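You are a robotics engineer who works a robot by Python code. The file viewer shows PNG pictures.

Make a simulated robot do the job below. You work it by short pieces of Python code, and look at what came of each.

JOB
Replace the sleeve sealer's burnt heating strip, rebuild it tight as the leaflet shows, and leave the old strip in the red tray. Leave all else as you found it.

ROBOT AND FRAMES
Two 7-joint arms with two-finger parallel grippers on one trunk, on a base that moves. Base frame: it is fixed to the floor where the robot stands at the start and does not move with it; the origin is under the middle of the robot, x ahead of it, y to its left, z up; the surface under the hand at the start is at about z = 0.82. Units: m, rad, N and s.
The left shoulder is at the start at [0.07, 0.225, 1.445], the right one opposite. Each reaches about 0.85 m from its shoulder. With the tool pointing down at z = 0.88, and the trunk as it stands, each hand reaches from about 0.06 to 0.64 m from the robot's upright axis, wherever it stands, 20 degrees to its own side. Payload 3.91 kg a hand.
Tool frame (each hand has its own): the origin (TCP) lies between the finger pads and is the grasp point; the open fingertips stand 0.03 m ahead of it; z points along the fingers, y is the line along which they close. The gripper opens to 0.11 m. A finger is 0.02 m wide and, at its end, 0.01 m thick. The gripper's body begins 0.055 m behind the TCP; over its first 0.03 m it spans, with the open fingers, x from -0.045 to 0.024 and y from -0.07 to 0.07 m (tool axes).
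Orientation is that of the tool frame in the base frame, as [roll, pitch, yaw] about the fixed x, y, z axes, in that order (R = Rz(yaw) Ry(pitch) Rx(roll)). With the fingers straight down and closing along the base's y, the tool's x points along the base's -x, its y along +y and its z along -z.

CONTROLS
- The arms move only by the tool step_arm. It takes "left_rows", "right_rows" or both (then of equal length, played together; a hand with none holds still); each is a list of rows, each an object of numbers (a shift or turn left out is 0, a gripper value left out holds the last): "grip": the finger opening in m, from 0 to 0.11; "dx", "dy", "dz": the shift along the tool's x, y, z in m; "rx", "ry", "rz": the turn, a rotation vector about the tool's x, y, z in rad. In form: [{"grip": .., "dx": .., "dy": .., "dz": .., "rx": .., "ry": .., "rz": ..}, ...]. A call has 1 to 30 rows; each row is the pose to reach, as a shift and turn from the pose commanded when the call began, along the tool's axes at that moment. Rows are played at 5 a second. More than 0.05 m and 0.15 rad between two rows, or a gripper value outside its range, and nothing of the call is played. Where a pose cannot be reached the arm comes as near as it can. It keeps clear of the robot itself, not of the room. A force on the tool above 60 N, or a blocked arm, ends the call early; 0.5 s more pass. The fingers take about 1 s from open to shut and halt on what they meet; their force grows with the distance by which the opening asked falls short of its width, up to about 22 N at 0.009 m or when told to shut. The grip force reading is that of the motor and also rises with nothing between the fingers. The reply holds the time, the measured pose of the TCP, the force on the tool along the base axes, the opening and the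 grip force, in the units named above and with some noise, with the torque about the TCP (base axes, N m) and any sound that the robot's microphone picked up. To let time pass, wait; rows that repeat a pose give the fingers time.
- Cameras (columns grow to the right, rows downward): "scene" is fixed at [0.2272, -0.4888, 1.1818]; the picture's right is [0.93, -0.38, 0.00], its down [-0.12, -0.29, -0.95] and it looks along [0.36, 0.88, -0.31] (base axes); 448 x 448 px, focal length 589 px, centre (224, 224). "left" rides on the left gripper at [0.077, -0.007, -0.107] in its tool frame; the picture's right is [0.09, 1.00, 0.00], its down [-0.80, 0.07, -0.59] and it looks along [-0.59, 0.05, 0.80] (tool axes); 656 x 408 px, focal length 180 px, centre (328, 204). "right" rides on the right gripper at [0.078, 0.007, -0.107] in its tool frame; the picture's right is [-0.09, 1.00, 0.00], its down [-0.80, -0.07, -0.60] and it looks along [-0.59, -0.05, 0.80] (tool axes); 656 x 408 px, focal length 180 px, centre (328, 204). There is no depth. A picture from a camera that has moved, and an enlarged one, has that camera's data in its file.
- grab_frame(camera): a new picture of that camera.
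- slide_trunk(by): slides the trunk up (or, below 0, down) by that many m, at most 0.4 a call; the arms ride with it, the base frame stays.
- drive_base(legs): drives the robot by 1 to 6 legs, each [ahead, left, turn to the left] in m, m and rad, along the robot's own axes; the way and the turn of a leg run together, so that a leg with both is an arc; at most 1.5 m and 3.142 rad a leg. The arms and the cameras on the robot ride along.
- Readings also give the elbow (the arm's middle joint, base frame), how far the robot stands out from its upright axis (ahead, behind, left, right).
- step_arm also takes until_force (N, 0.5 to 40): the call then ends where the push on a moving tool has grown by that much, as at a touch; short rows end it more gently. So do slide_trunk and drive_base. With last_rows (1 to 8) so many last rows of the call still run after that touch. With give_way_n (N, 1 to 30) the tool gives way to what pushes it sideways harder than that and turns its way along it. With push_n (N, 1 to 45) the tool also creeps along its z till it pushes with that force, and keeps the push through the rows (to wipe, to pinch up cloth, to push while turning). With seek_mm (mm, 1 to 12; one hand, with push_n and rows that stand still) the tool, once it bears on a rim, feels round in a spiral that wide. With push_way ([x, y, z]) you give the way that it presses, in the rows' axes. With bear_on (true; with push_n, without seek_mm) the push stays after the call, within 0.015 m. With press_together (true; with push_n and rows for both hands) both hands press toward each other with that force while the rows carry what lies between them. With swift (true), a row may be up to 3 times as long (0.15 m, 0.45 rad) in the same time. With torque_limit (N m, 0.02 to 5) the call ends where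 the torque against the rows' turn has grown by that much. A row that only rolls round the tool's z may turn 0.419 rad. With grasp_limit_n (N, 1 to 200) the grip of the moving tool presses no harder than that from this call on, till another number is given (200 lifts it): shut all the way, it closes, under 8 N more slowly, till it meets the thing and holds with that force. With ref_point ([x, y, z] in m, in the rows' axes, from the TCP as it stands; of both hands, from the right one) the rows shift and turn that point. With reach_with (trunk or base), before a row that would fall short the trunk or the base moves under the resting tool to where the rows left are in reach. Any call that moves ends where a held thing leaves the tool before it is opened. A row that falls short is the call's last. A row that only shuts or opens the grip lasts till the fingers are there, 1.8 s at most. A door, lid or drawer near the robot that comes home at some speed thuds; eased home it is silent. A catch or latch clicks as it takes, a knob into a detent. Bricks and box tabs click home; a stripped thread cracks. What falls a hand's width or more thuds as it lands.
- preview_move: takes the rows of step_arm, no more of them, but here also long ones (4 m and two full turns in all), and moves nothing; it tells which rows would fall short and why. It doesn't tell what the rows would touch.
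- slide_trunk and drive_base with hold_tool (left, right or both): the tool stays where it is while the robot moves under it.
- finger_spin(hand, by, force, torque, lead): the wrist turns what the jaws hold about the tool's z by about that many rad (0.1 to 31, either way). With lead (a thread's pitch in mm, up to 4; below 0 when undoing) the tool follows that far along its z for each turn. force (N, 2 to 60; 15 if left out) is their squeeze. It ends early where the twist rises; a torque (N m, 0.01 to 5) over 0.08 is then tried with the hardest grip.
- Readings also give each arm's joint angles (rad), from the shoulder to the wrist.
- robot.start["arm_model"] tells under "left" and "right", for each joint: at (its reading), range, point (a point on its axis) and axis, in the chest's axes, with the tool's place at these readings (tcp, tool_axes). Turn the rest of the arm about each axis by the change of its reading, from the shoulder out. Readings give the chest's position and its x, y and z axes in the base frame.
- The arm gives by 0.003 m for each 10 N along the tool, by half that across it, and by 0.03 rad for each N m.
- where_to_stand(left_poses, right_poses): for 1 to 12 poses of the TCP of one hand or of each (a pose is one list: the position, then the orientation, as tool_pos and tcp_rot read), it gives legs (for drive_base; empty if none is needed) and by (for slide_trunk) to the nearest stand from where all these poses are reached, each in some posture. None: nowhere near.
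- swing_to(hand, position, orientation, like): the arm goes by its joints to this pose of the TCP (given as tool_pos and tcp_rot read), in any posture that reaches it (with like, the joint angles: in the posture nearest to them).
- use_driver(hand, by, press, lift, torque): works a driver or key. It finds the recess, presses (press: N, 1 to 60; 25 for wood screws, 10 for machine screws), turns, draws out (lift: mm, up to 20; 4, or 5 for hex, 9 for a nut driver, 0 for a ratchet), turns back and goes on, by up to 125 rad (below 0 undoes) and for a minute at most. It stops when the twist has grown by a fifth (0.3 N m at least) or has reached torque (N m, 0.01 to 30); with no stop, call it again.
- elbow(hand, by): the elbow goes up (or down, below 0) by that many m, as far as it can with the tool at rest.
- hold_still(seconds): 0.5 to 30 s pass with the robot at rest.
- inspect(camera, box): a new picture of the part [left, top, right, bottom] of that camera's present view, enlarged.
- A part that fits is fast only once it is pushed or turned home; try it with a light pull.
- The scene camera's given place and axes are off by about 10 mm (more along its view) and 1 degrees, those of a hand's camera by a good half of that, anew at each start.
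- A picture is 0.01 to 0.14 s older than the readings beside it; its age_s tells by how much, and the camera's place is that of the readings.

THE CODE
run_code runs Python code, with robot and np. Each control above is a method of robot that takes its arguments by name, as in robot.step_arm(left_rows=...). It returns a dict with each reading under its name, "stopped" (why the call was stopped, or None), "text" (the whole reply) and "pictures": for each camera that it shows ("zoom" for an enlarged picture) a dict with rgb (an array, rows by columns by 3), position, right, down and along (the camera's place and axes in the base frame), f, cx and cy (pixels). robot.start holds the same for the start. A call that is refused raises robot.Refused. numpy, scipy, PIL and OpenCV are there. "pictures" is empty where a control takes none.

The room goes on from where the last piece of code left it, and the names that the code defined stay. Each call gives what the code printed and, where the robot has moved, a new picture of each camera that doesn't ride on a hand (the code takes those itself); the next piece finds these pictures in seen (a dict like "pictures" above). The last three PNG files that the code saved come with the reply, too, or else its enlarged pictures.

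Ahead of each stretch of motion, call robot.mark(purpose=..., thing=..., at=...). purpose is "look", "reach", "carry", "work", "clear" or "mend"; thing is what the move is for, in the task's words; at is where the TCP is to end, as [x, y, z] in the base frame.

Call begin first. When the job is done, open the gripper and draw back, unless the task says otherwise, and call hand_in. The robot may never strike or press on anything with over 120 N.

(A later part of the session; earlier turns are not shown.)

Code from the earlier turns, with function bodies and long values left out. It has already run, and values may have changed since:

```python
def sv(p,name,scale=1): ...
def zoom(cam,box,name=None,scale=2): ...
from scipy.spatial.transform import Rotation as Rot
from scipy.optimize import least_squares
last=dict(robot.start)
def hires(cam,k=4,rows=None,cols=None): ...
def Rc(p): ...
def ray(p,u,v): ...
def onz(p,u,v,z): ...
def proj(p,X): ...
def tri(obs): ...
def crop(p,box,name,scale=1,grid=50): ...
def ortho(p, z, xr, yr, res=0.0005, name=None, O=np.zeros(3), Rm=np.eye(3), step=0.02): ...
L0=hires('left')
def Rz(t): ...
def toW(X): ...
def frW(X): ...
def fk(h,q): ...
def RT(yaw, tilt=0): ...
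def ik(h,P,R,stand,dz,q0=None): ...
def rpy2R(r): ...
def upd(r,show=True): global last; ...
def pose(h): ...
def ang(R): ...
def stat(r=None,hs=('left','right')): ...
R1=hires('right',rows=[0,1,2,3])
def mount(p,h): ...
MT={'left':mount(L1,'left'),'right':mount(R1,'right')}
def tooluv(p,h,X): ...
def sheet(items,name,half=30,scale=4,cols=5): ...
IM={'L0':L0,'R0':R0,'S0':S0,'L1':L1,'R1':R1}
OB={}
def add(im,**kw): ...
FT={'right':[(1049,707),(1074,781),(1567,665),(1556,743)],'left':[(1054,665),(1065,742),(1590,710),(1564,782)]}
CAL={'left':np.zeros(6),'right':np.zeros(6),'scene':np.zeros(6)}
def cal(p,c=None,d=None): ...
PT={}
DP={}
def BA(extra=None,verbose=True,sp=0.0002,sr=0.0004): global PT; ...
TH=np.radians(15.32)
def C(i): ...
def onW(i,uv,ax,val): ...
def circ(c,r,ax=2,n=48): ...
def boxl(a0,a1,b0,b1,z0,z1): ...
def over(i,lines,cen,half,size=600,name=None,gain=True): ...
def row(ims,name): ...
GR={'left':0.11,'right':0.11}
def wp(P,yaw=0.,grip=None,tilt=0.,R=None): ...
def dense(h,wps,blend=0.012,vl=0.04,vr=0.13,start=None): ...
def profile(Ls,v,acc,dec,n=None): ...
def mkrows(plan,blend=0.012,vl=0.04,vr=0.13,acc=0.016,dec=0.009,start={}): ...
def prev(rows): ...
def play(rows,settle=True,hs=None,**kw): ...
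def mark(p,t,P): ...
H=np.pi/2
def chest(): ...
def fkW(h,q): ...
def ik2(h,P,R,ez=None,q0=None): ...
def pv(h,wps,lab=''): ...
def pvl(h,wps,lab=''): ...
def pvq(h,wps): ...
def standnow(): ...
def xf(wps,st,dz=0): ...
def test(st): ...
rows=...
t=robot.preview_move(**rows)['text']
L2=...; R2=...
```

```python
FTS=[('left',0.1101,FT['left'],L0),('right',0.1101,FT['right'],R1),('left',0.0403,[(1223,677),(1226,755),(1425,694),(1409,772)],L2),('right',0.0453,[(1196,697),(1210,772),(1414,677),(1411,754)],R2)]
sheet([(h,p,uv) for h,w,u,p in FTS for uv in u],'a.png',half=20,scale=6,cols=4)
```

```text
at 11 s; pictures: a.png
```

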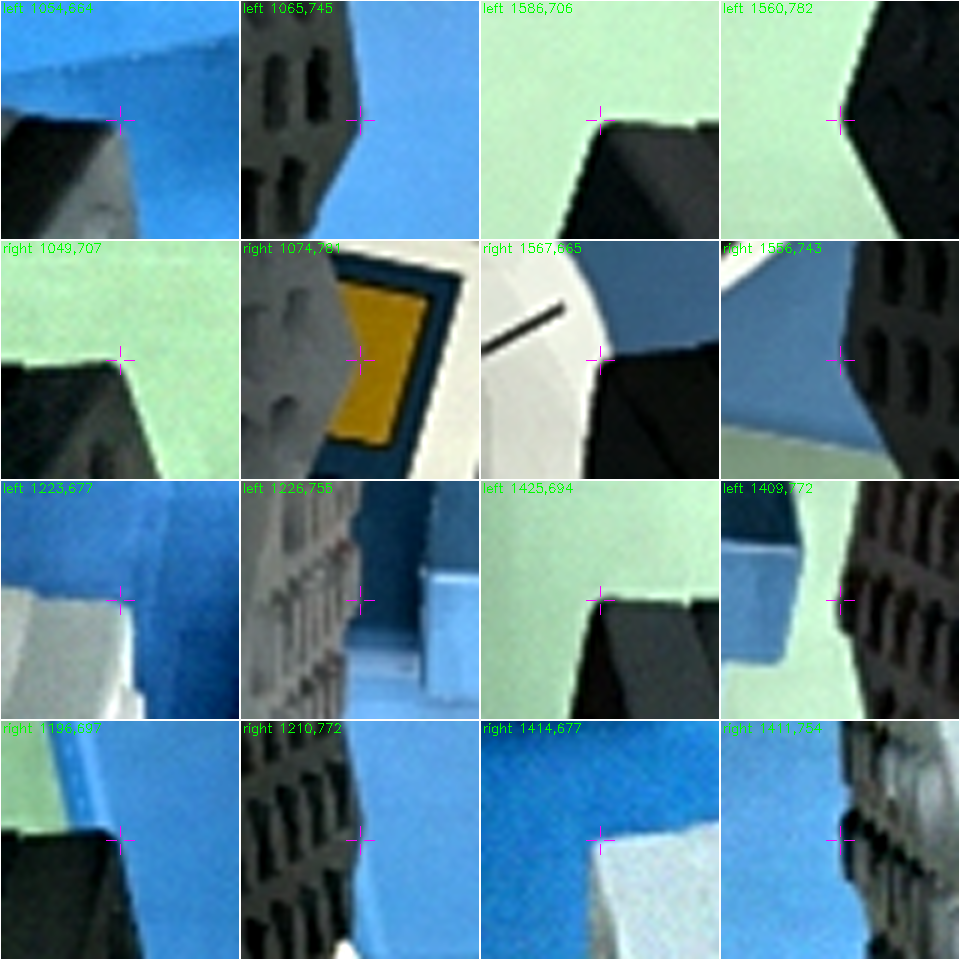

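```python
FTS=[('left',0.1101,FT['left']),('right',0.1101,FT['right']),('left',0.0403,[(1225,677),None,(1425,694),None]),('right',0.0453,[(1196,695.5),None,(1412.5,677),None])]
def BA(extra=None,verbose=True,sp=0.0002,sr=0.0004):
    global PT
    names=sorted({k for i,k in OB if sum(1 for j,kk in OB if kk==k)>1});ims=[i for i in IM if IM[i]['cam']!='scene' and any(j==i for j,k in OB)]
    X0=[tri([(cal(IM[i]),*uv) for (i,kk),uv in OB.items() if kk==k])[0] for k in names]
    x0=np.r_[CAL['left'],CAL['right'],CAL['scene'],0.0095,0.03,0.0007,np.zeros(6*len(ims)),np.ravel(X0)];n0=21+6*len(ims)
    by={i:[(names.index(k),uv) for (j,k),uv in OB.items() if j==i and k in names] for i in IM};by={i:v for i,v in by.items() if v}
    def f(x,det=False):
        c={'left':x[:6],'right':x[6:12],'scene':x[12:18]};X=x[n0:].reshape(-1,3);r=[];D={}
        for i,v in by.items():
            d=x[21+6*ims.index(i):27+6*ims.index(i)] if i in ims else None
            e=proj(cal(IM[i],c[IM[i]['cam']],d),X[[a for a,b in v]])-np.array([b for a,b in v]);r.append(e.ravel()/(1.0 if IM[i]['cam']!='scene' else 1.5))
            for (a,b),ee in zip(v,e): D[(i,names[a])]=ee
        for h,wd,uvs in FTS:
            t,R=MT[h];p=cal(dict(position=t,right=R[:,0],down=R[:,1],along=R[:,2],f=720,cx=1312,cy=816,cam=h),c[h])
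            w,zt,yy=x[18:21];yy=yy+wd/2;e=proj(p,np.array([[w,-yy,zt],[-w,-yy,zt],[w,yy,zt],[-w,yy,zt]]))
            e=np.concatenate([ee-uv for ee,uv in zip(e,uvs) if uv is not None]);r.append(e/1.0);D[(h,wd)]=e
        for h in('left','right'): r.append(c[h]/np.r_[[.004]*3,[.008]*3])
        r.append(c['scene']/np.r_[[.01]*3,[.017]*3]);r.append([(x[18]-.0095)/.001,(x[19]-.03)/.0005,(x[20]-.0005)/.001])
        r.append(x[21:n0]/np.tile(np.r_[[sp]*3,[sr]*3],len(ims)))
        if extra: r.append(extra({k:toW(X[j]) for j,k in enumerate(names)}))
        return D if det else np.concatenate(r)
    s=least_squares(f,x0,loss='soft_l1',f_scale=1.5,x_scale=0.001)
    x=s.x;CAL.update(left=x[:6],right=x[6:12],scene=x[12:18]);PT={k:toW(x[n0+3*j:n0+3*j+3]) for j,k in enumerate(names)}
    for j,i in enumerate(ims): DP[i]=x[21+6*j:27+6*j]
    sd=np.sqrt(np.diag(np.linalg.inv(s.jac.T@s.jac)))
    D=f(x,True);print('cost',s.cost,'finger',x[18:21]);print(CAL)
    print({k:np.round(v,1) for k,v in D.items() if np.abs(v).max()>2.0})
    for j,k in enumerate(names):
        if verbose is True or (verbose and k in verbose): print(k,PT[k],np.round(sd[n0+3*j:n0+3*j+3]*1000,1))
add('L2',chkL=(1402,763),barFLf=(976,588),covFL=(1006,566.5),chkBL=(1381,875),V1=(914,211))
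add('R2',holeFL=(1123,86.5),nutB=(1404.5,307),nutF=(1158.3,334))
BA(verbose=['nutF','nutB','chkL','chkR','chkBL','covFL','covFR','board','barFLf','barBRb'])
print({k:v for k,v in DP.items()})
A0=(PT['nutF'][0]+PT['nutB'][0])/2;B0=(PT['nutF'][1]+PT['nutB'][1])/2;ZB=PT['holeFL'][2];print(A0,B0,ZB)
pc=np.array([PT['chkL'][0],B0+0.175,PT['chkL'][2]-0.015])
ln=[circ(pc,0.009,0),circ(pc-[0.0145,0,0],0.009,0),circ(pc+[0.039,0,0],0.0025,0)]
row([over(i,ln,pc,0.025,450) for i in('L2','R1','S0')],'a.png')
zc=PT['covFL'][2]
ln=boxl(A0-0.011,A0+0.011,B0-0.16,B0+0.165,zc+0.019,zc+0.039)+boxl(A0-0.007,A0+0.007,B0-0.08,B0+0.08,zc,zc+0.019)
row([over('S0',ln,[A0,-0.12,0.91],0.06,700),over('R2',ln,[A0,-0.05,0.91],0.08,700)],'b.png')
row([over('S0',ln,[A0,0.12,0.91],0.06,700),over('R0',ln,[A0,0.12,0.91],0.07,700)],'c.png')
```

```text
cost 55.07366187309627 finger [0.0097 0.0301 0.0008]
{'left': array([-0.0032,  0.0012, -0.0007,  0.0088, -0.0029,  0.0028]), 'right': array([ 0.002 ,  0.0011, -0.0041, -0.0005, -0.0002,  0.0009]), 'scene': array([-0.0003, -0.0008, -0.0014,  0.0004,  0.0052,  0.002 ])}
{('R0', 'covFR'): array([-0.2,  2. ]), ('R0', 'V2'): array([3.2, 1.2])}
barBRb [ 0.5754 -0.0856  0.898 ] [0.4 0.4 0.9]
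barFLf [0.4994 0.0846 0.8983] [0.2 0.2 0.7]
board [ 0.4075 -0.186   0.8226] [0.4 0.4 0.9]
chkBL [0.5549 0.1945 0.934 ] [0.3 0.2 0.7]
chkL [0.5194 0.1946 0.934 ] [0.3 0.2 0.7]
chkR [0.5195 0.155  0.9342] [0.3 0.2 0.7]
covFL [0.4962 0.0895 0.8899] [0.2 0.2 0.7]
covFR [ 0.4961 -0.0903  0.89  ] [0.3 0.3 0.8]
nutB [ 0.5671 -0.0002  0.9104] [0.3 0.2 0.8]
nutF [ 0.507  -0.0003  0.9105] [0.2 0.2 0.7]
{'L0': array([ 0.    , -0.0002,  0.0001, -0.0003, -0.0001, -0.    ]), 'R0': array([-0.0003,  0.0001,  0.    ,  0.    ,  0.0002,  0.0004]), 'L1': array([-0.0001, -0.0001,  0.0001, -0.0001,  0.0001, -0.0003]), 'R1': array([ 0.0012, -0.    ,  0.0001, -0.    , -0.0002, -0.0007]), 'L2': array([ 0.    ,  0.0003, -0.0003,  0.0003,  0.0001,  0.0003]), 'R2': array([ 0.    ,  0.    , -0.0001,  0.    , -0.    ,  0.0001])}
0.5370939720320949 -0.00025652851179085943 0.8985881407966453
at 11 s; pictures: a.png, b.png, c.png
```

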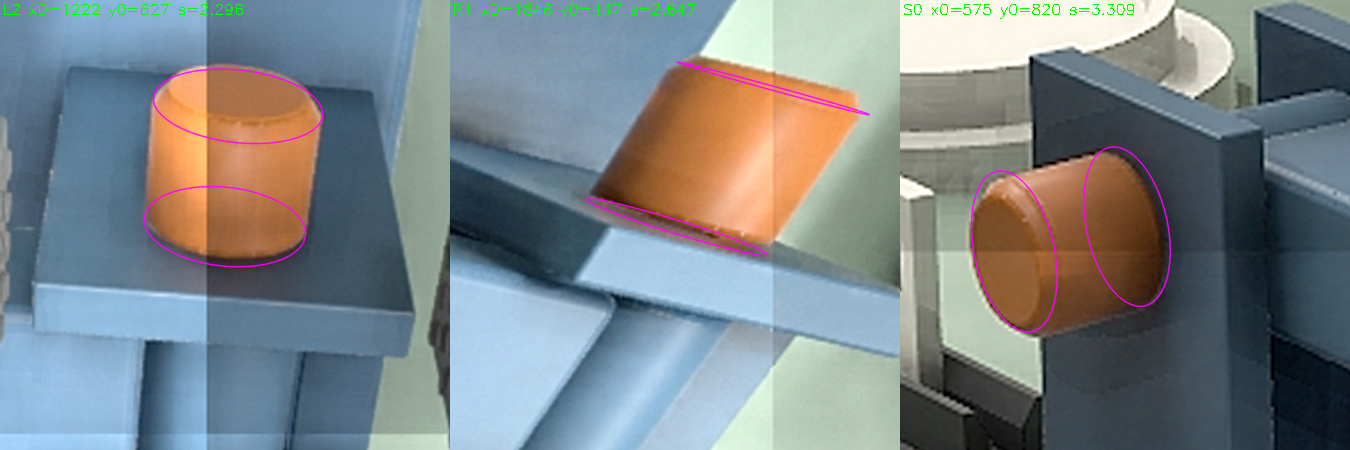

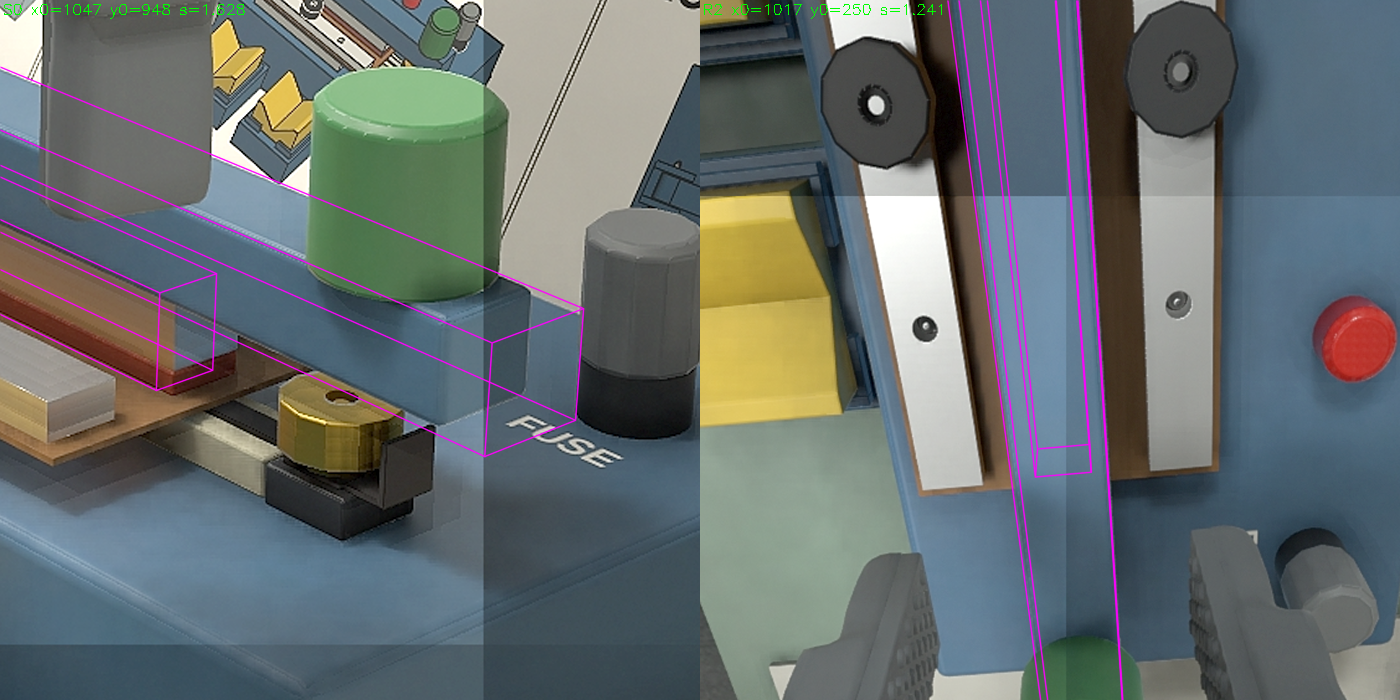

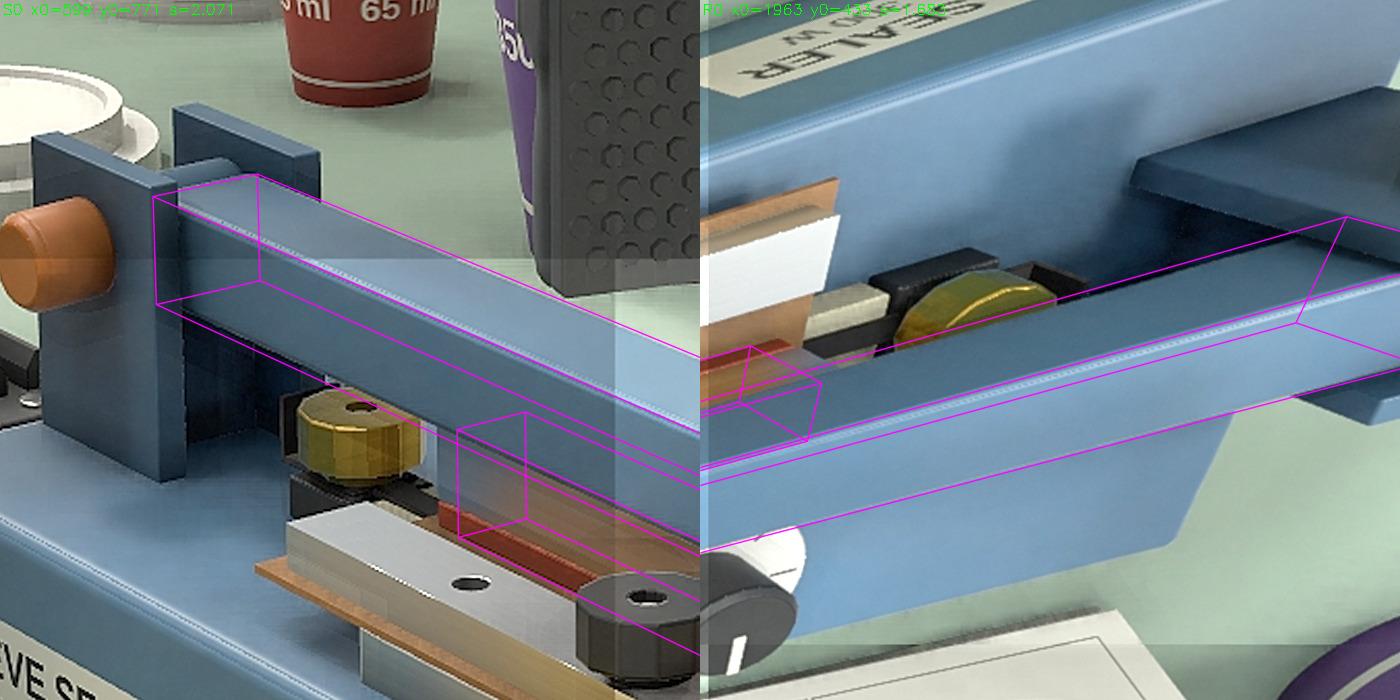

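```python
def still(t=0.5,hs=('left','right')):
    r=upd(robot.hold_still(seconds=t),False);stat(r,hs);return r
def grip(h,w,**kw): return play({h+'_rows':[{'grip':w}]},**kw)
def withgrip(rows,h,w,n=1):
    l=dict(rows[h+'_rows'][-1]);l['grip']=w
    for k in rows: rows[k]+= [dict(l) if k==h+'_rows' else dict(rows[k][-1]) for i in range(n)]
    return rows
mark('reach','hinge pin',[0.5062,0.1748,0.939])
play(mkrows({'left':[wp([0.5062,0.1748,0.939],0,0.03)]},dec=0.005))
grip('left',0.0)
still(hs=['left'])
zoom('left',[270,130,390,215],'a.png')
```

```text
t 12.9 stopped: None
left joints allow a turn about the tool's z of: [4.014, -4.363]
left W [0.5084 0.175  0.9403] ang [-0.0028  0.004  -0.0026] F [-0.4 -0.1  0.3] T [-0.01  0.02  0.02] w 0.0303 gf 0.1 q [-0.04  0.02 -0.28  1.63  0.45 -1.59 -0.47]
t 13.7 stopped: None
left joints allow a turn about the tool's z of: [4.014, -4.363]
left W [0.5084 0.1762 0.9374] ang [-0.0028  0.004  -0.0046] F [-0.2 -0.5  1.4] T [-0.    0.03  0.02] w 0.0166 gf 21.8 q [-0.04  0.02 -0.28  1.63  0.45 -1.59 -0.47]
t 14.2 stopped: None
left W [0.5084 0.1762 0.9374] ang [-0.0028  0.004  -0.0046] F [-0.4  0.5  0. ] T [ 0.01  0.02 -0.03] w 0.0166 gf 22.0 q [-0.04  0.02 -0.28  1.63  0.45 -1.59 -0.47]
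at 14 s; pictures: scene, a.png
```

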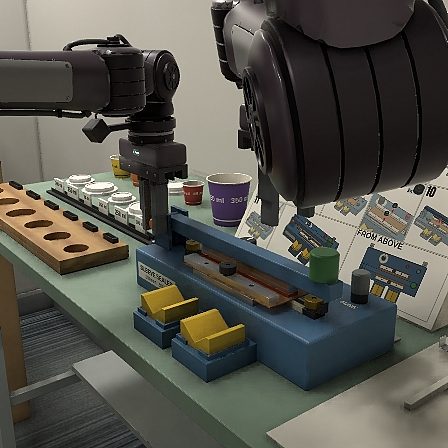

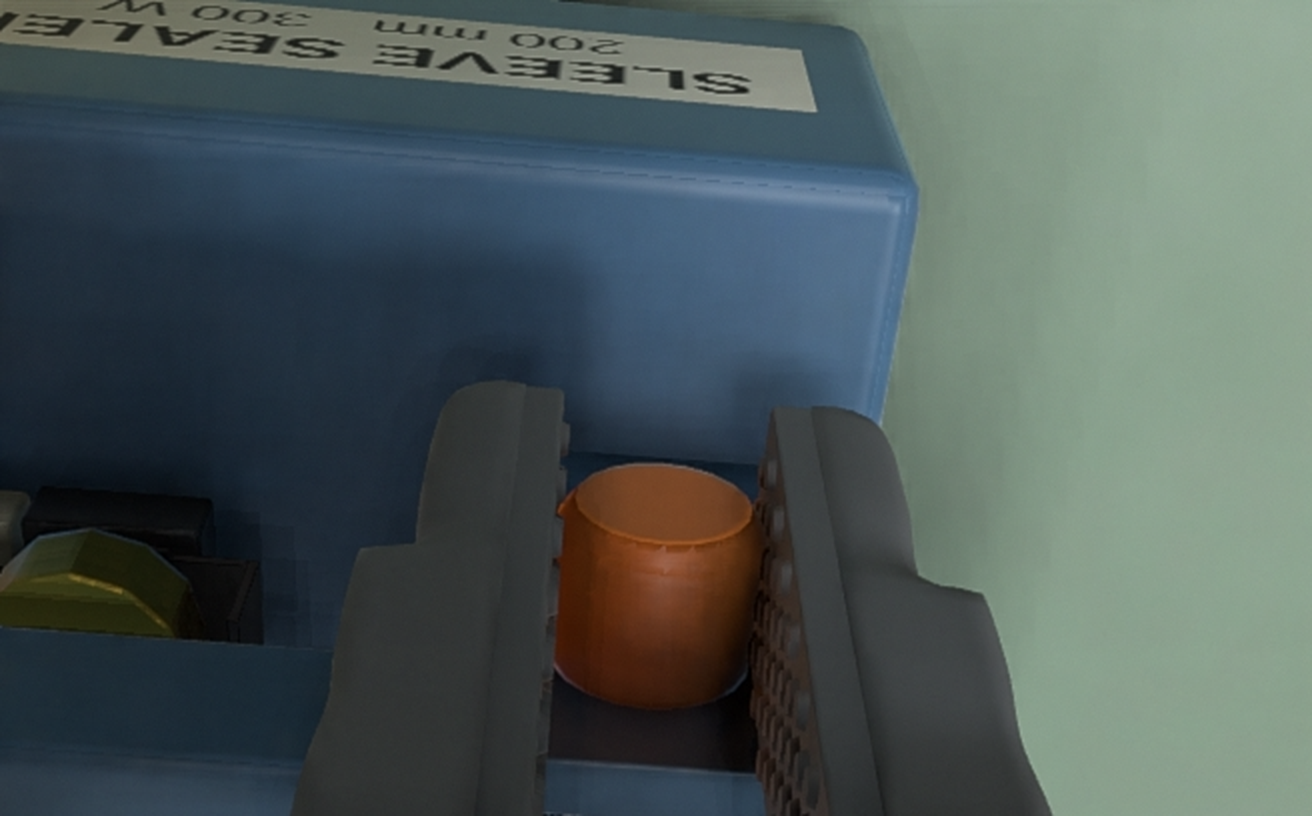

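```python
L3=hires('left',rows=[0,1,2],cols=[0,1,2]);IM['L3']=L3
def pred(i,ks): return {k:proj(C(i),frW(PT[k])) for k in ks}
pp=pred('L3',['nutF','holeFL','barFLf','barFLb','covFL','V1','holeBL','barBLb','nutB','chkR'])
sheet([(k,L3,uv) for k,uv in pp.items()],'a.png',half=25,scale=4,cols=5)
```

```text
at 14 s; pictures: a.png
```

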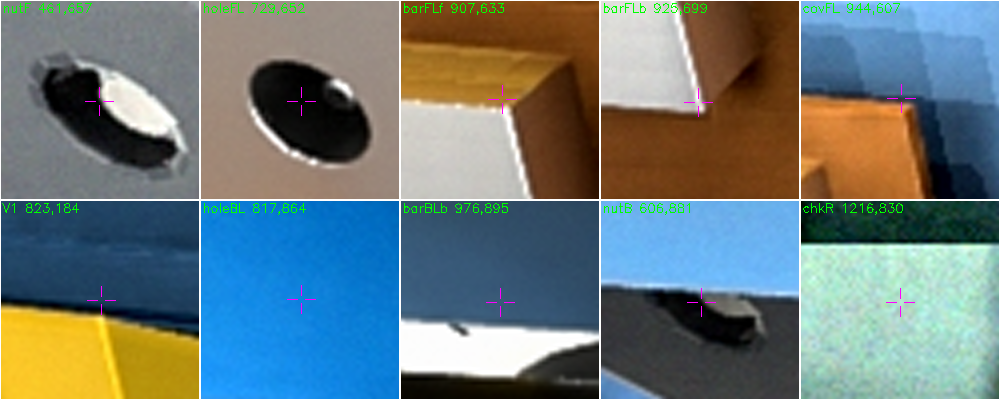

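```python
REC={}
def rec(n,h): 
    p,R=pose(h);REC[n]=(toW(p),R,np.array(last[h+'_joint angles']),last[h+'_grip_width']);print('rec',n,REC[n][0],ang(R))
rec('pin','left')
CMD={'left':pose('left'),'right':pose('right')}
def mk(plan,**kw): return mkrows(plan,start={h:CMD[h] for h in plan},**kw)
def play(rows,hs=None,**kw):
    r=robot.step_arm(**rows,**kw);upd(r,False)
    for k,v in rows.items():
        h=k[:-5];g=[x['grip'] for x in v if 'grip' in x]
        if g: GR[h]=g[-1]
        l=v[-1];p,R=CMD[h]
        CMD[h]=(p+R@np.array([l.get(c,0) for c in('dx','dy','dz')]),R@Rot.from_rotvec([l.get(c,0) for c in('rx','ry','rz')]).as_matrix())
        if r['stopped'] or any(x in kw for x in('push_n','give_way_n')): CMD[h]=pose(h)
    stat(r,hs or [k[:-5] for k in rows])
    for k in rows:
        h=k[:-5];print('  meas-cmd mm',np.round(toW(pose(h)[0]-CMD[h][0])*1000,1),'mrad',np.round(toW(Rot.from_matrix(pose(h)[1]@CMD[h][1].T).as_rotvec())*1000,1))
    return r
def rel(h,d,g=None): return (CMD[h][0]+frW(d),CMD[h][1],g)
mark('work','hinge pin',REC['pin'][0]+[-0.048,0,0])
play(mk({'left':[rel('left',[-0.048,0,0])]},vl=0.006,acc=0.003,dec=0.003),until_force=25)
zoom('left',[270,130,390,215],'a.png')
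zoom('scene',[110,180,200,270],'b.png')
```

```text
rec pin [0.5084 0.1762 0.9374] [-0.0028  0.004  -0.0046]
t 16.8 stopped: None
left joints allow a turn about the tool's z of: [4.014, -4.189]
left W [0.4591 0.175  0.9391] ang [-0.0028  0.004  -0.0046] F [ 0.5 -0.4  0.6] T [0.02 0.03 0.01] w 0.0166 gf 21.9 q [-0.19  0.05 -0.26  1.78  0.45 -1.58 -0.48]
  meas-cmd mm [-1.4 -1.2  1.7] mrad [0. 0. 0.]
at 17 s; pictures: scene, a.png, b.png
```

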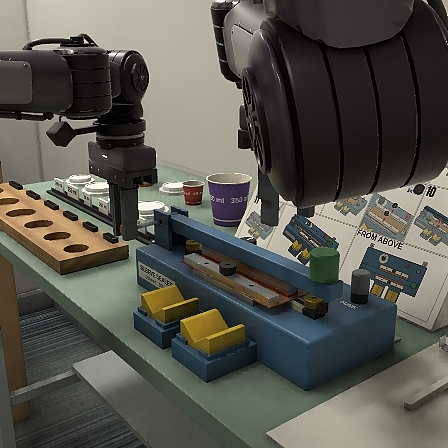

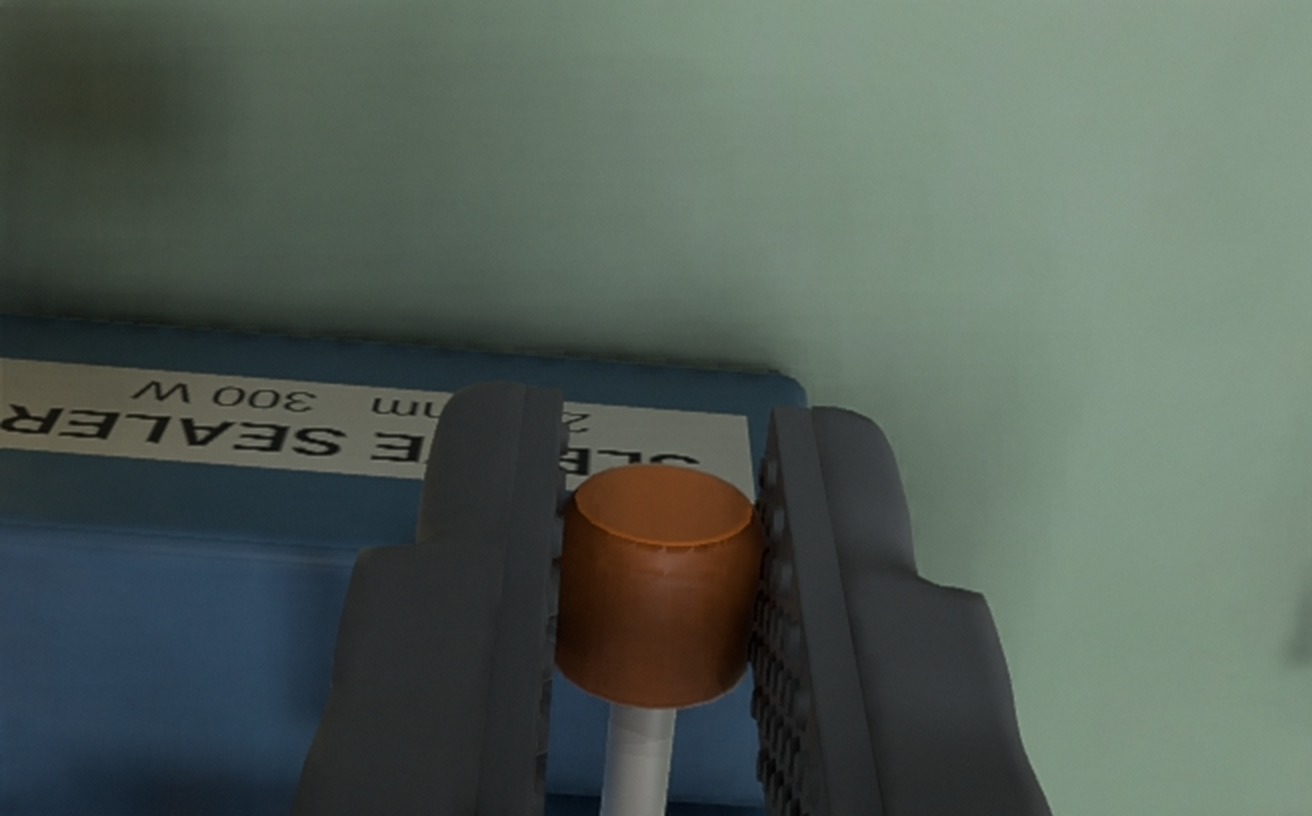

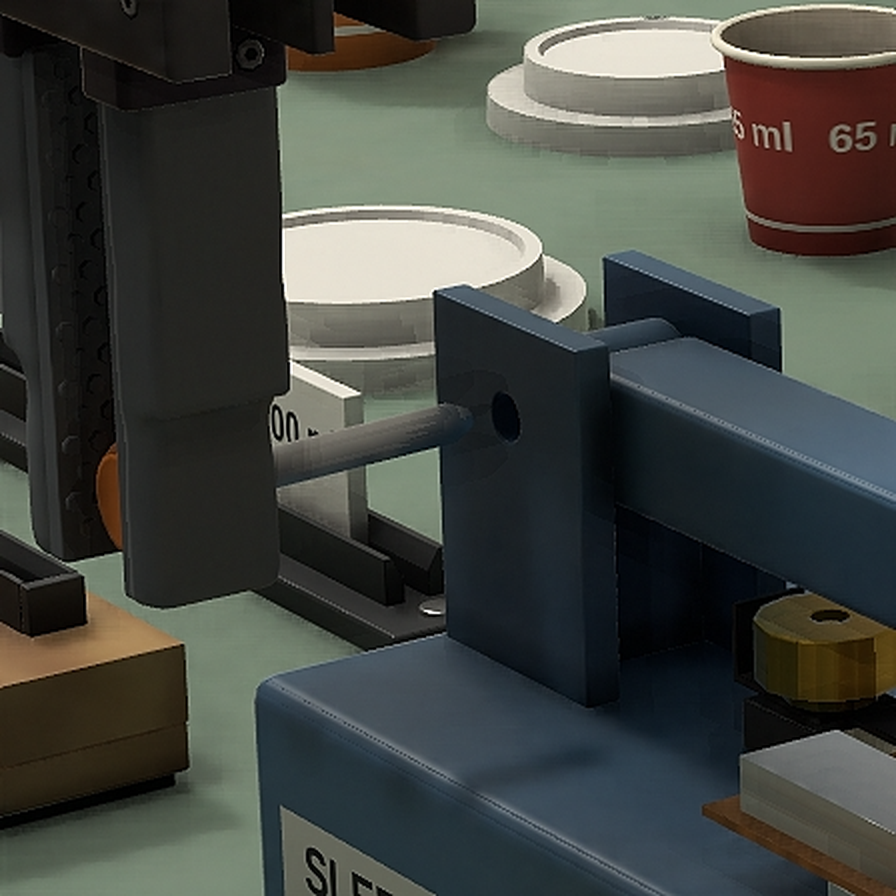

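```python
rec('pinout','left');Lpinout=hires('left',rows=[1,2],cols=[1,2]);Spinout=zoom('scene',[125,190,200,265])
rows=mk({'left':[wp([0.457,0.215,0.955],0),wp([0.48,0.28,0.975],0)],'right':[wp([A0,-0.045,0.995],-H,0.042),wp([A0,-0.005,0.968],-H,0.038)]},blend=0.015,vl=0.03)
t=robot.preview_move(**rows)['text'];print(len(rows['left_rows']),t)
if 'short' not in t:
    mark('reach','sealer arm',[A0,-0.005,0.968]);play(rows)
    R3=hires('right',rows=[0,1,2],cols=[1,2]);IM['R3']=R3
    pp=pred('R3',['nutF','holeFL','holeBL','nutB','barFLf','barFLb','barBLb','holeFR','holeBR','covFL'])
    sheet([(k,R3,uv) for k,uv in pp.items()],'a.png',half=25,scale=4,cols=5);crop(R3,[800,0,1900,1000],'b.png',1,100)
```

```text
rec pinout [0.4591 0.175  0.9391] [-0.0028  0.004  -0.0046]
7 every row is in reach
t 19.0 stopped: None
left joints allow a turn about the tool's z of: [3.491, -0.175] | right joints allow a turn about the tool's z of: [1.571, -2.269]
left W [0.4791 0.2792 0.9777] ang [-0.0028 -0.      0.0006] F [0.  0.8 0.6] T [-0.03  0.02 -0.02] w 0.0166 gf 22.2 q [-0.05  0.06 -0.03  1.74  0.48 -1.7  -0.74]
right W [ 0.5357 -0.0045  0.9681] ang [-1.573  -0.0026  0.006 ] F [-0.5  0.2 -0.5] T [-0.05  0.02 -0.03] w 0.0384 gf 0.0 q [ 0.1   0.01 -0.75  1.59  0.78 -1.68  1.83]
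  meas-cmd mm [-0.9 -0.8  2.7] mrad [ 0.6  0.  -2.8]
  meas-cmd mm [-1.3  0.5  0.1] mrad [ 6.  -2.6 -2.2]
at 19 s; pictures: scene, a.png, b.png
```

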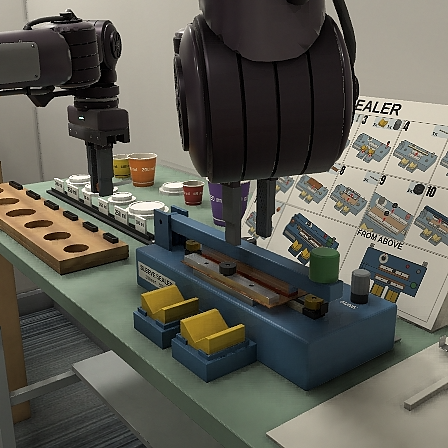

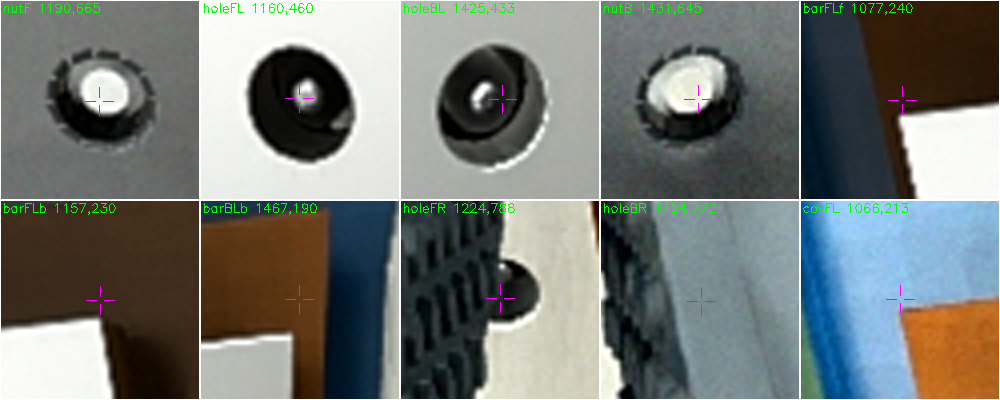

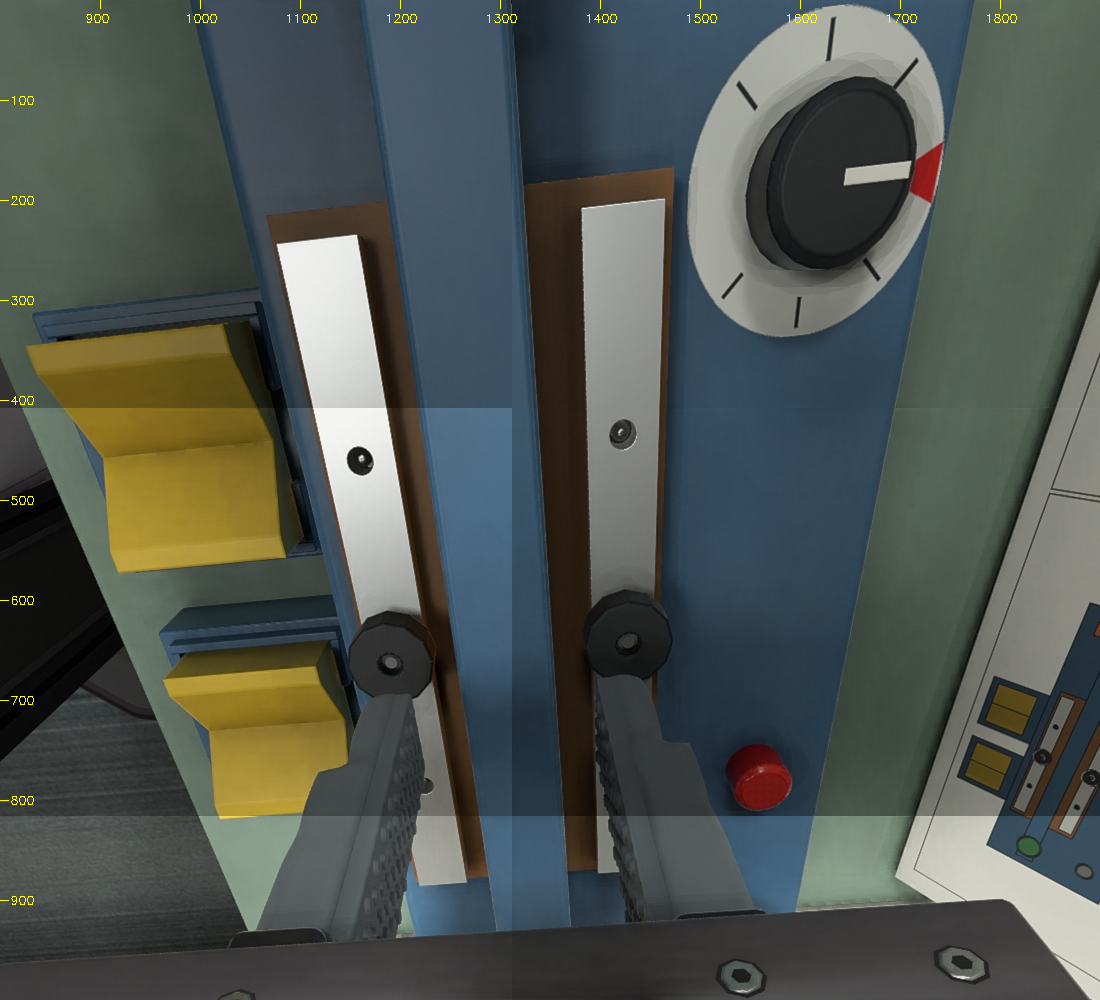

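```python
print(R3['age_s'],R3['position'])
still(1.0,['right'])
R3=hires('right',rows=[0,1,2],cols=[1,2]);IM['R3']=R3;print(R3['age_s'],R3['position'])
pp=pred('R3',['nutF','holeFL','holeBL','nutB','barFLf','barFLb','barBLb','barFRb','covFL','V1'])
sheet([(k,R3,uv) for k,uv in pp.items()],'a.png',half=25,scale=4,cols=5)
print(last['chest position'],last['chest axes'],last['robot x, y, heading'],last['trunk travel left (down, up)'])
```

```text
0.028 [0.504  0.2123 1.0744]
t 20.0 stopped: None
right W [ 0.5357 -0.0045  0.9681] ang [-1.573  -0.0026  0.006 ] F [0.4 0.4 0.1] T [-0.03  0.01  0.  ] w 0.0384 gf 0.1 q [ 0.1   0.01 -0.75  1.59  0.78 -1.68  1.83]
0.024 [0.5041 0.2122 1.0744]
[0.1688, -0.0556, 1.4453] [[0.8462, 0.5329, -0.0028], [-0.5329, 0.8462, -0.0008], [0.002, 0.0021, 1.0]] [0.1666, -0.0617, 0.559] [-0.94, 0.0]
at 20 s; pictures: scene, a.png
```

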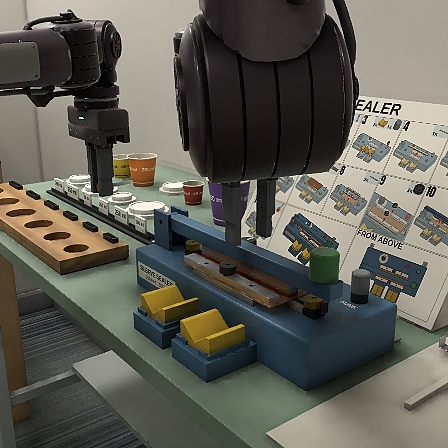

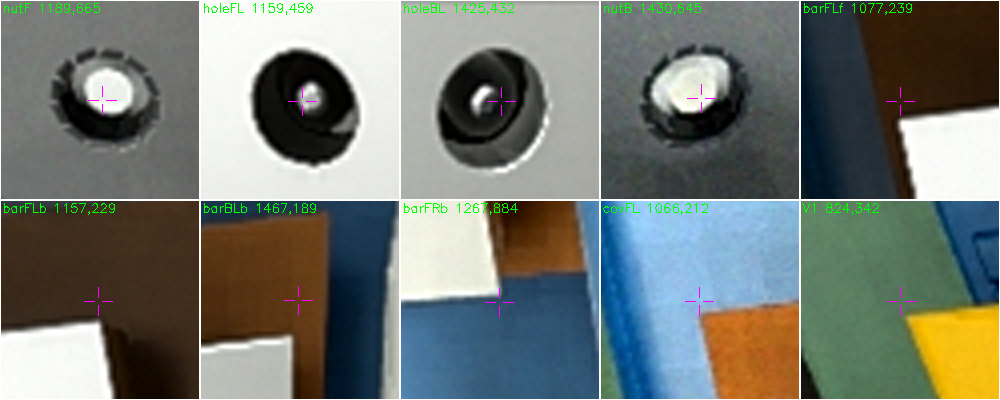

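```python
def addoff(i,pp,off):
    for k,d in off.items(): OB[(i,k)]=pp[k]+np.array(d)/4.
addoff('R3',pp,dict(nutF=(3,-3),holeFL=(3,7),holeBL=(-6,8),nutB=(-7,0),barFLf=(-1,18),barFLb=(2,20),barFRb=(-1,-6),covFL=(1,13)))
OB[('R3','barBLb')]=pp['barBLb']+np.array([-6,36])/4.
pl3=pred('L3',['nutF','holeFL','barFLf','barFLb','covFL','V1'])
addoff('L3',pl3,dict(nutF=(9,12),holeFL=(8,11),barFLf=(3,10),barFLb=(6,11),covFL=(4,9),V1=(1,15)))
def level(P):
    r=[]
    for g in(['holeFL','holeFR','holeBL','holeBR','barFLf','barFLb','barFRf','barFRb','barBRb'],['chkL','chkR','chkBL','chkBR'],['covFL','covFR'],['nutF','nutB']):
        z=np.array([P[k][2] for k in g]);r+=list((z-z.mean())/0.0002)
    return np.array(r)
BA(level,sp=0.0008,sr=0.002)
for k,v in DP.items(): print(k,np.round(toW(v[:3])*1000,1),np.round(toW(v[3:])*1000,1))
```

```text
cost 44.329460210755336 finger [0.0097 0.0301 0.0008]
{'left': array([-0.0035,  0.0009, -0.0007,  0.0071, -0.0013,  0.0033]), 'right': array([ 0.0019,  0.0009, -0.0041, -0.0019,  0.0006,  0.001 ]), 'scene': array([ 0.0001,  0.0006, -0.0016,  0.0019,  0.0049,  0.0013])}
{('R0', 'V2'): array([3.1, 1.3]), ('L2', 'chkBR'): array([-1.1,  2. ])}
V1 [0.4243 0.0727 0.8667] [0.4 0.4 1. ]
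V2 [ 0.4239 -0.0736  0.8666] [0.5 0.6 1. ]
barBLb [0.5751 0.0847 0.8982] [0.5 0.4 1. ]
barBRb [ 0.5754 -0.0855  0.8981] [0.6 0.5 0.9]
barFLb [0.5153 0.0845 0.8982] [0.4 0.4 0.9]
barFLf [0.4994 0.0845 0.8981] [0.4 0.4 0.9]
barFRb [ 0.5154 -0.0853  0.8982] [0.5 0.5 0.9]
barFRf [ 0.4993 -0.0851  0.8981] [0.5 0.5 0.9]
board [ 0.4079 -0.1862  0.8219] [0.6 0.8 1.1]
chkBL [0.5549 0.1944 0.9339] [0.5 0.4 0.9]
chkBR [0.5548 0.1549 0.9339] [0.5 0.4 0.9]
chkL [0.5194 0.1945 0.9339] [0.5 0.4 0.9]
chkR [0.5195 0.1548 0.934 ] [0.4 0.4 0.9]
covFL [0.4962 0.0895 0.8896] [0.4 0.4 0.9]
covFR [ 0.4963 -0.0904  0.8896] [0.5 0.5 0.9]
holeBL [0.5673 0.0448 0.8982] [0.5 0.4 0.9]
holeBR [ 0.5674 -0.0453  0.8982] [0.6 0.5 0.9]
holeFL [0.5073 0.0446 0.8982] [0.4 0.4 0.9]
holeFR [ 0.5074 -0.0454  0.8982] [0.5 0.5 0.9]
leafL [0.7187 0.2555 0.8245] [1.1 1.  1.4]
leafR [ 0.7043 -0.1644  0.8252] [1.3 1.  1.6]
nutB [ 0.5672 -0.0002  0.9101] [0.5 0.4 0.9]
nutF [ 0.5072 -0.0003  0.9101] [0.5 0.4 0.9]
screwbd [ 0.8012 -0.5944  0.82  ] [4.7 5.7 3.3]
L0 [-0.1 -0.4  0.2] [-0.4  0.7  0.1]
R0 [-0.3  0.1 -0. ] [-0.7  0.5  0.3]
L1 [-0.2 -0.   0.5] [-0.4  0.  -1.4]
R1 [ 1.1 -0.3 -0. ] [-0.9 -0.3 -1.5]
L2 [ 0.  -0.  -0.6] [0.4 0.1 1.1]
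R2 [-0.1  0.2 -0.6] [-0.2 -0.8  0.7]
L3 [-0.4 -0.2 -0.2] [ 0.1  0.2 -0.6]
R3 [0.2 0.6 0.9] [-0.  -0.4  0.1]
at 20 s; pictures: none, as the robot has not moved
```

```python
A0=0.5373;B0=-0.0003
mark('reach','sealer arm',[A0,-0.005,0.944])
play(withgrip(mk({'right':[wp([A0,-0.005,0.944],-H,0.032)]},dec=0.005),'right',0.032,0))
grip('right',0.0)
still(0.5,['right']);rec('arm','right')
Rarm=hires('right',rows=[0,1,2],cols=[1,2]);Sarm=hires('scene',rows=[1,2,3],cols=[1,2,3]);Larm=hires('left',rows=[0,1,2],cols=[0,1])
crop(Rarm,[800,0,1900,1000],'a.png',1,100);crop(Larm,[0,200,1312,1100],'b.png',1,100)
```

```text
t 21.3 stopped: None
right joints allow a turn about the tool's z of: [1.047, -6.283]
right W [ 0.5382 -0.0033  0.9435] ang [-1.571   0.0026  0.002 ] F [-0.2  0.5  0.1] T [-0.02 -0.01  0.01] w 0.0314 gf 0.0 q [ 0.07 -0.04 -0.69  1.51  0.76 -1.6   1.8 ]
  meas-cmd mm [ 0.8  1.7 -0.5] mrad [ 2.   2.6 -0.2]
t 22.1 stopped: None
right joints allow a turn about the tool's z of: [1.047, -6.283]
right W [ 0.5364 -0.005   0.9433] ang [-1.57   -0.0016  0.008 ] F [0.  0.1 0.5] T [ 0.04  0.02 -0.05] w 0.0214 gf 22.2 q [ 0.06 -0.04 -0.69  1.52  0.76 -1.59  1.8 ]
  meas-cmd mm [-0.9 -0.  -0.7] mrad [ 8.  -1.6  0.8]
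t 22.6 stopped: None
right W [ 0.5364 -0.005   0.9433] ang [-1.57   -0.0016  0.008 ] F [-0.6 -1.1  0.7] T [-0.02 -0.03  0.01] w 0.0214 gf 22.2 q [ 0.06 -0.04 -0.69  1.52  0.76 -1.59  1.8 ]
rec arm [ 0.5364 -0.005   0.9433] [-1.57   -0.0016  0.008 ]
at 23 s; pictures: scene, a.png, b.png
```

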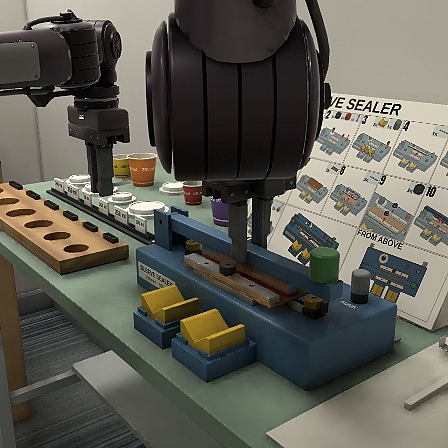

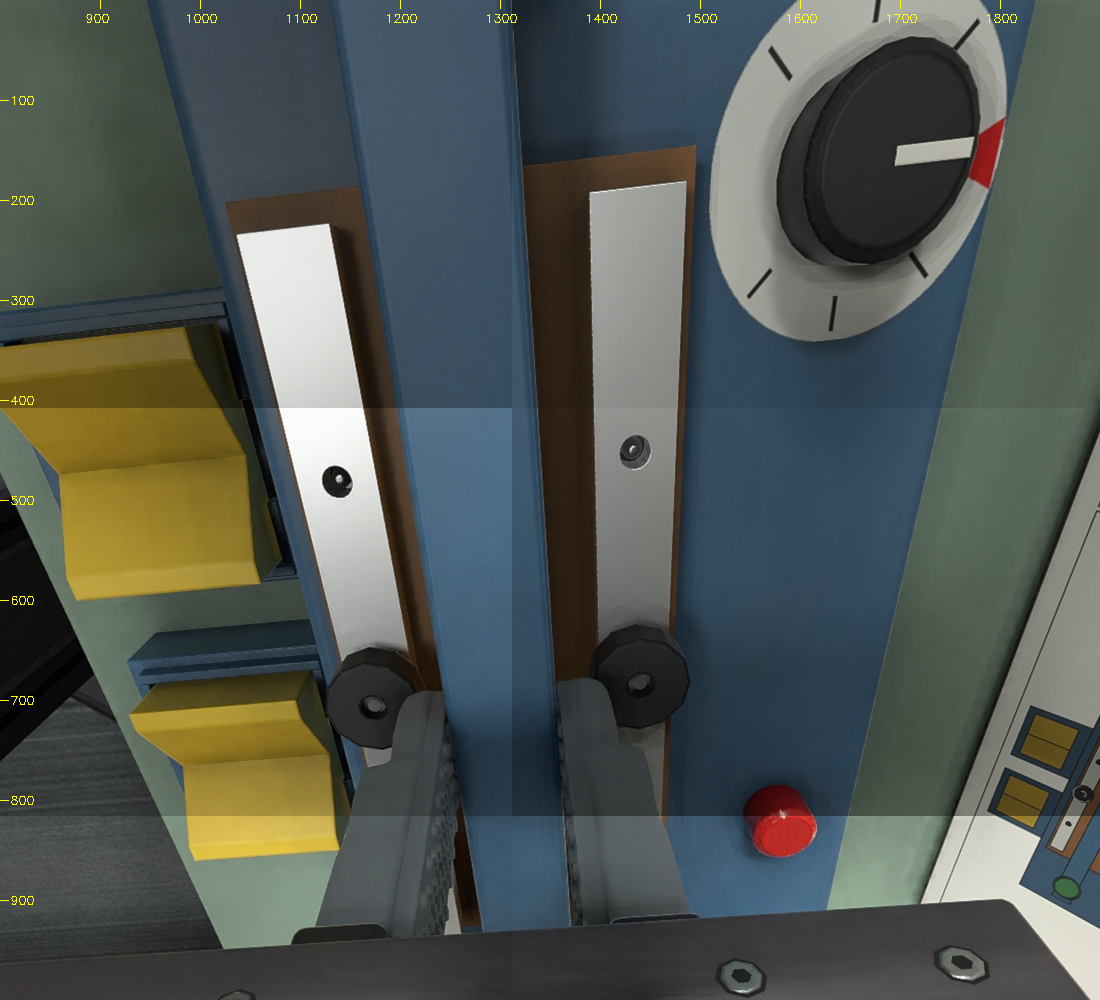

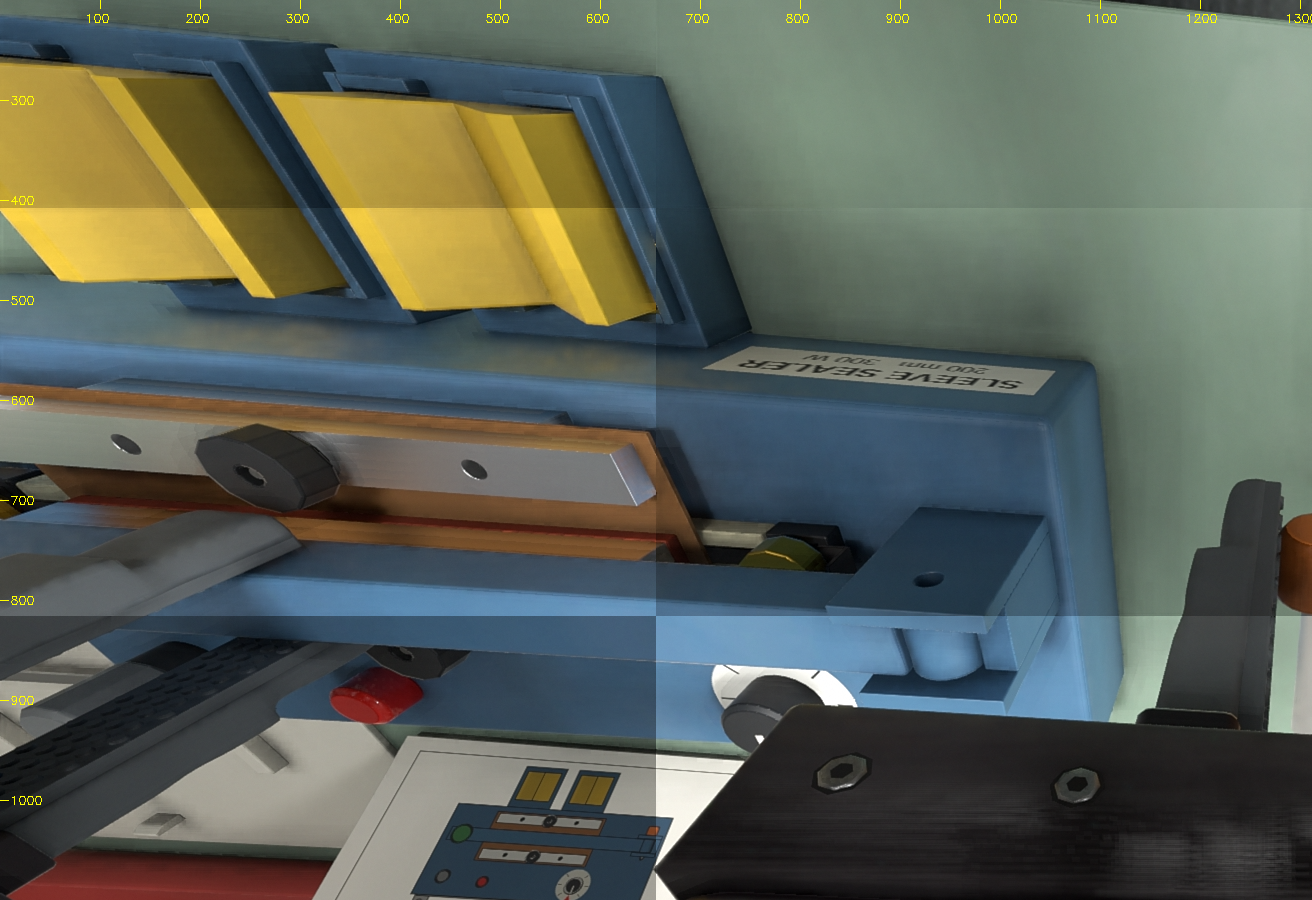

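```python
mark('work','sealer arm',[A0,-0.005,0.984])
play(mk({'right':[rel('right',[0,0,0.04])]},vl=0.006,acc=0.003,dec=0.004),until_force=15)
zoom('scene',[130,170,350,330],'a.png')
p=hires('left',rows=[1,2],cols=[0,1]);crop(p,[0,500,1312,1100],'b.png',1,100)
```

```text
t 24.9 stopped: None
right joints allow a turn about the tool's z of: [1.571, -2.094]
right W [ 0.5366 -0.003   0.985 ] ang [-1.57   -0.0016  0.008 ] F [ 0.2  0.1 -1.8] T [-0.   -0.01  0.01] w 0.0214 gf 21.4 q [ 0.13  0.04 -0.78  1.62  0.8  -1.73  1.85]
  meas-cmd mm [-0.7  2.   1. ] mrad [ 8.  -1.6  0.8]
at 25 s; pictures: scene, a.png, b.png
```

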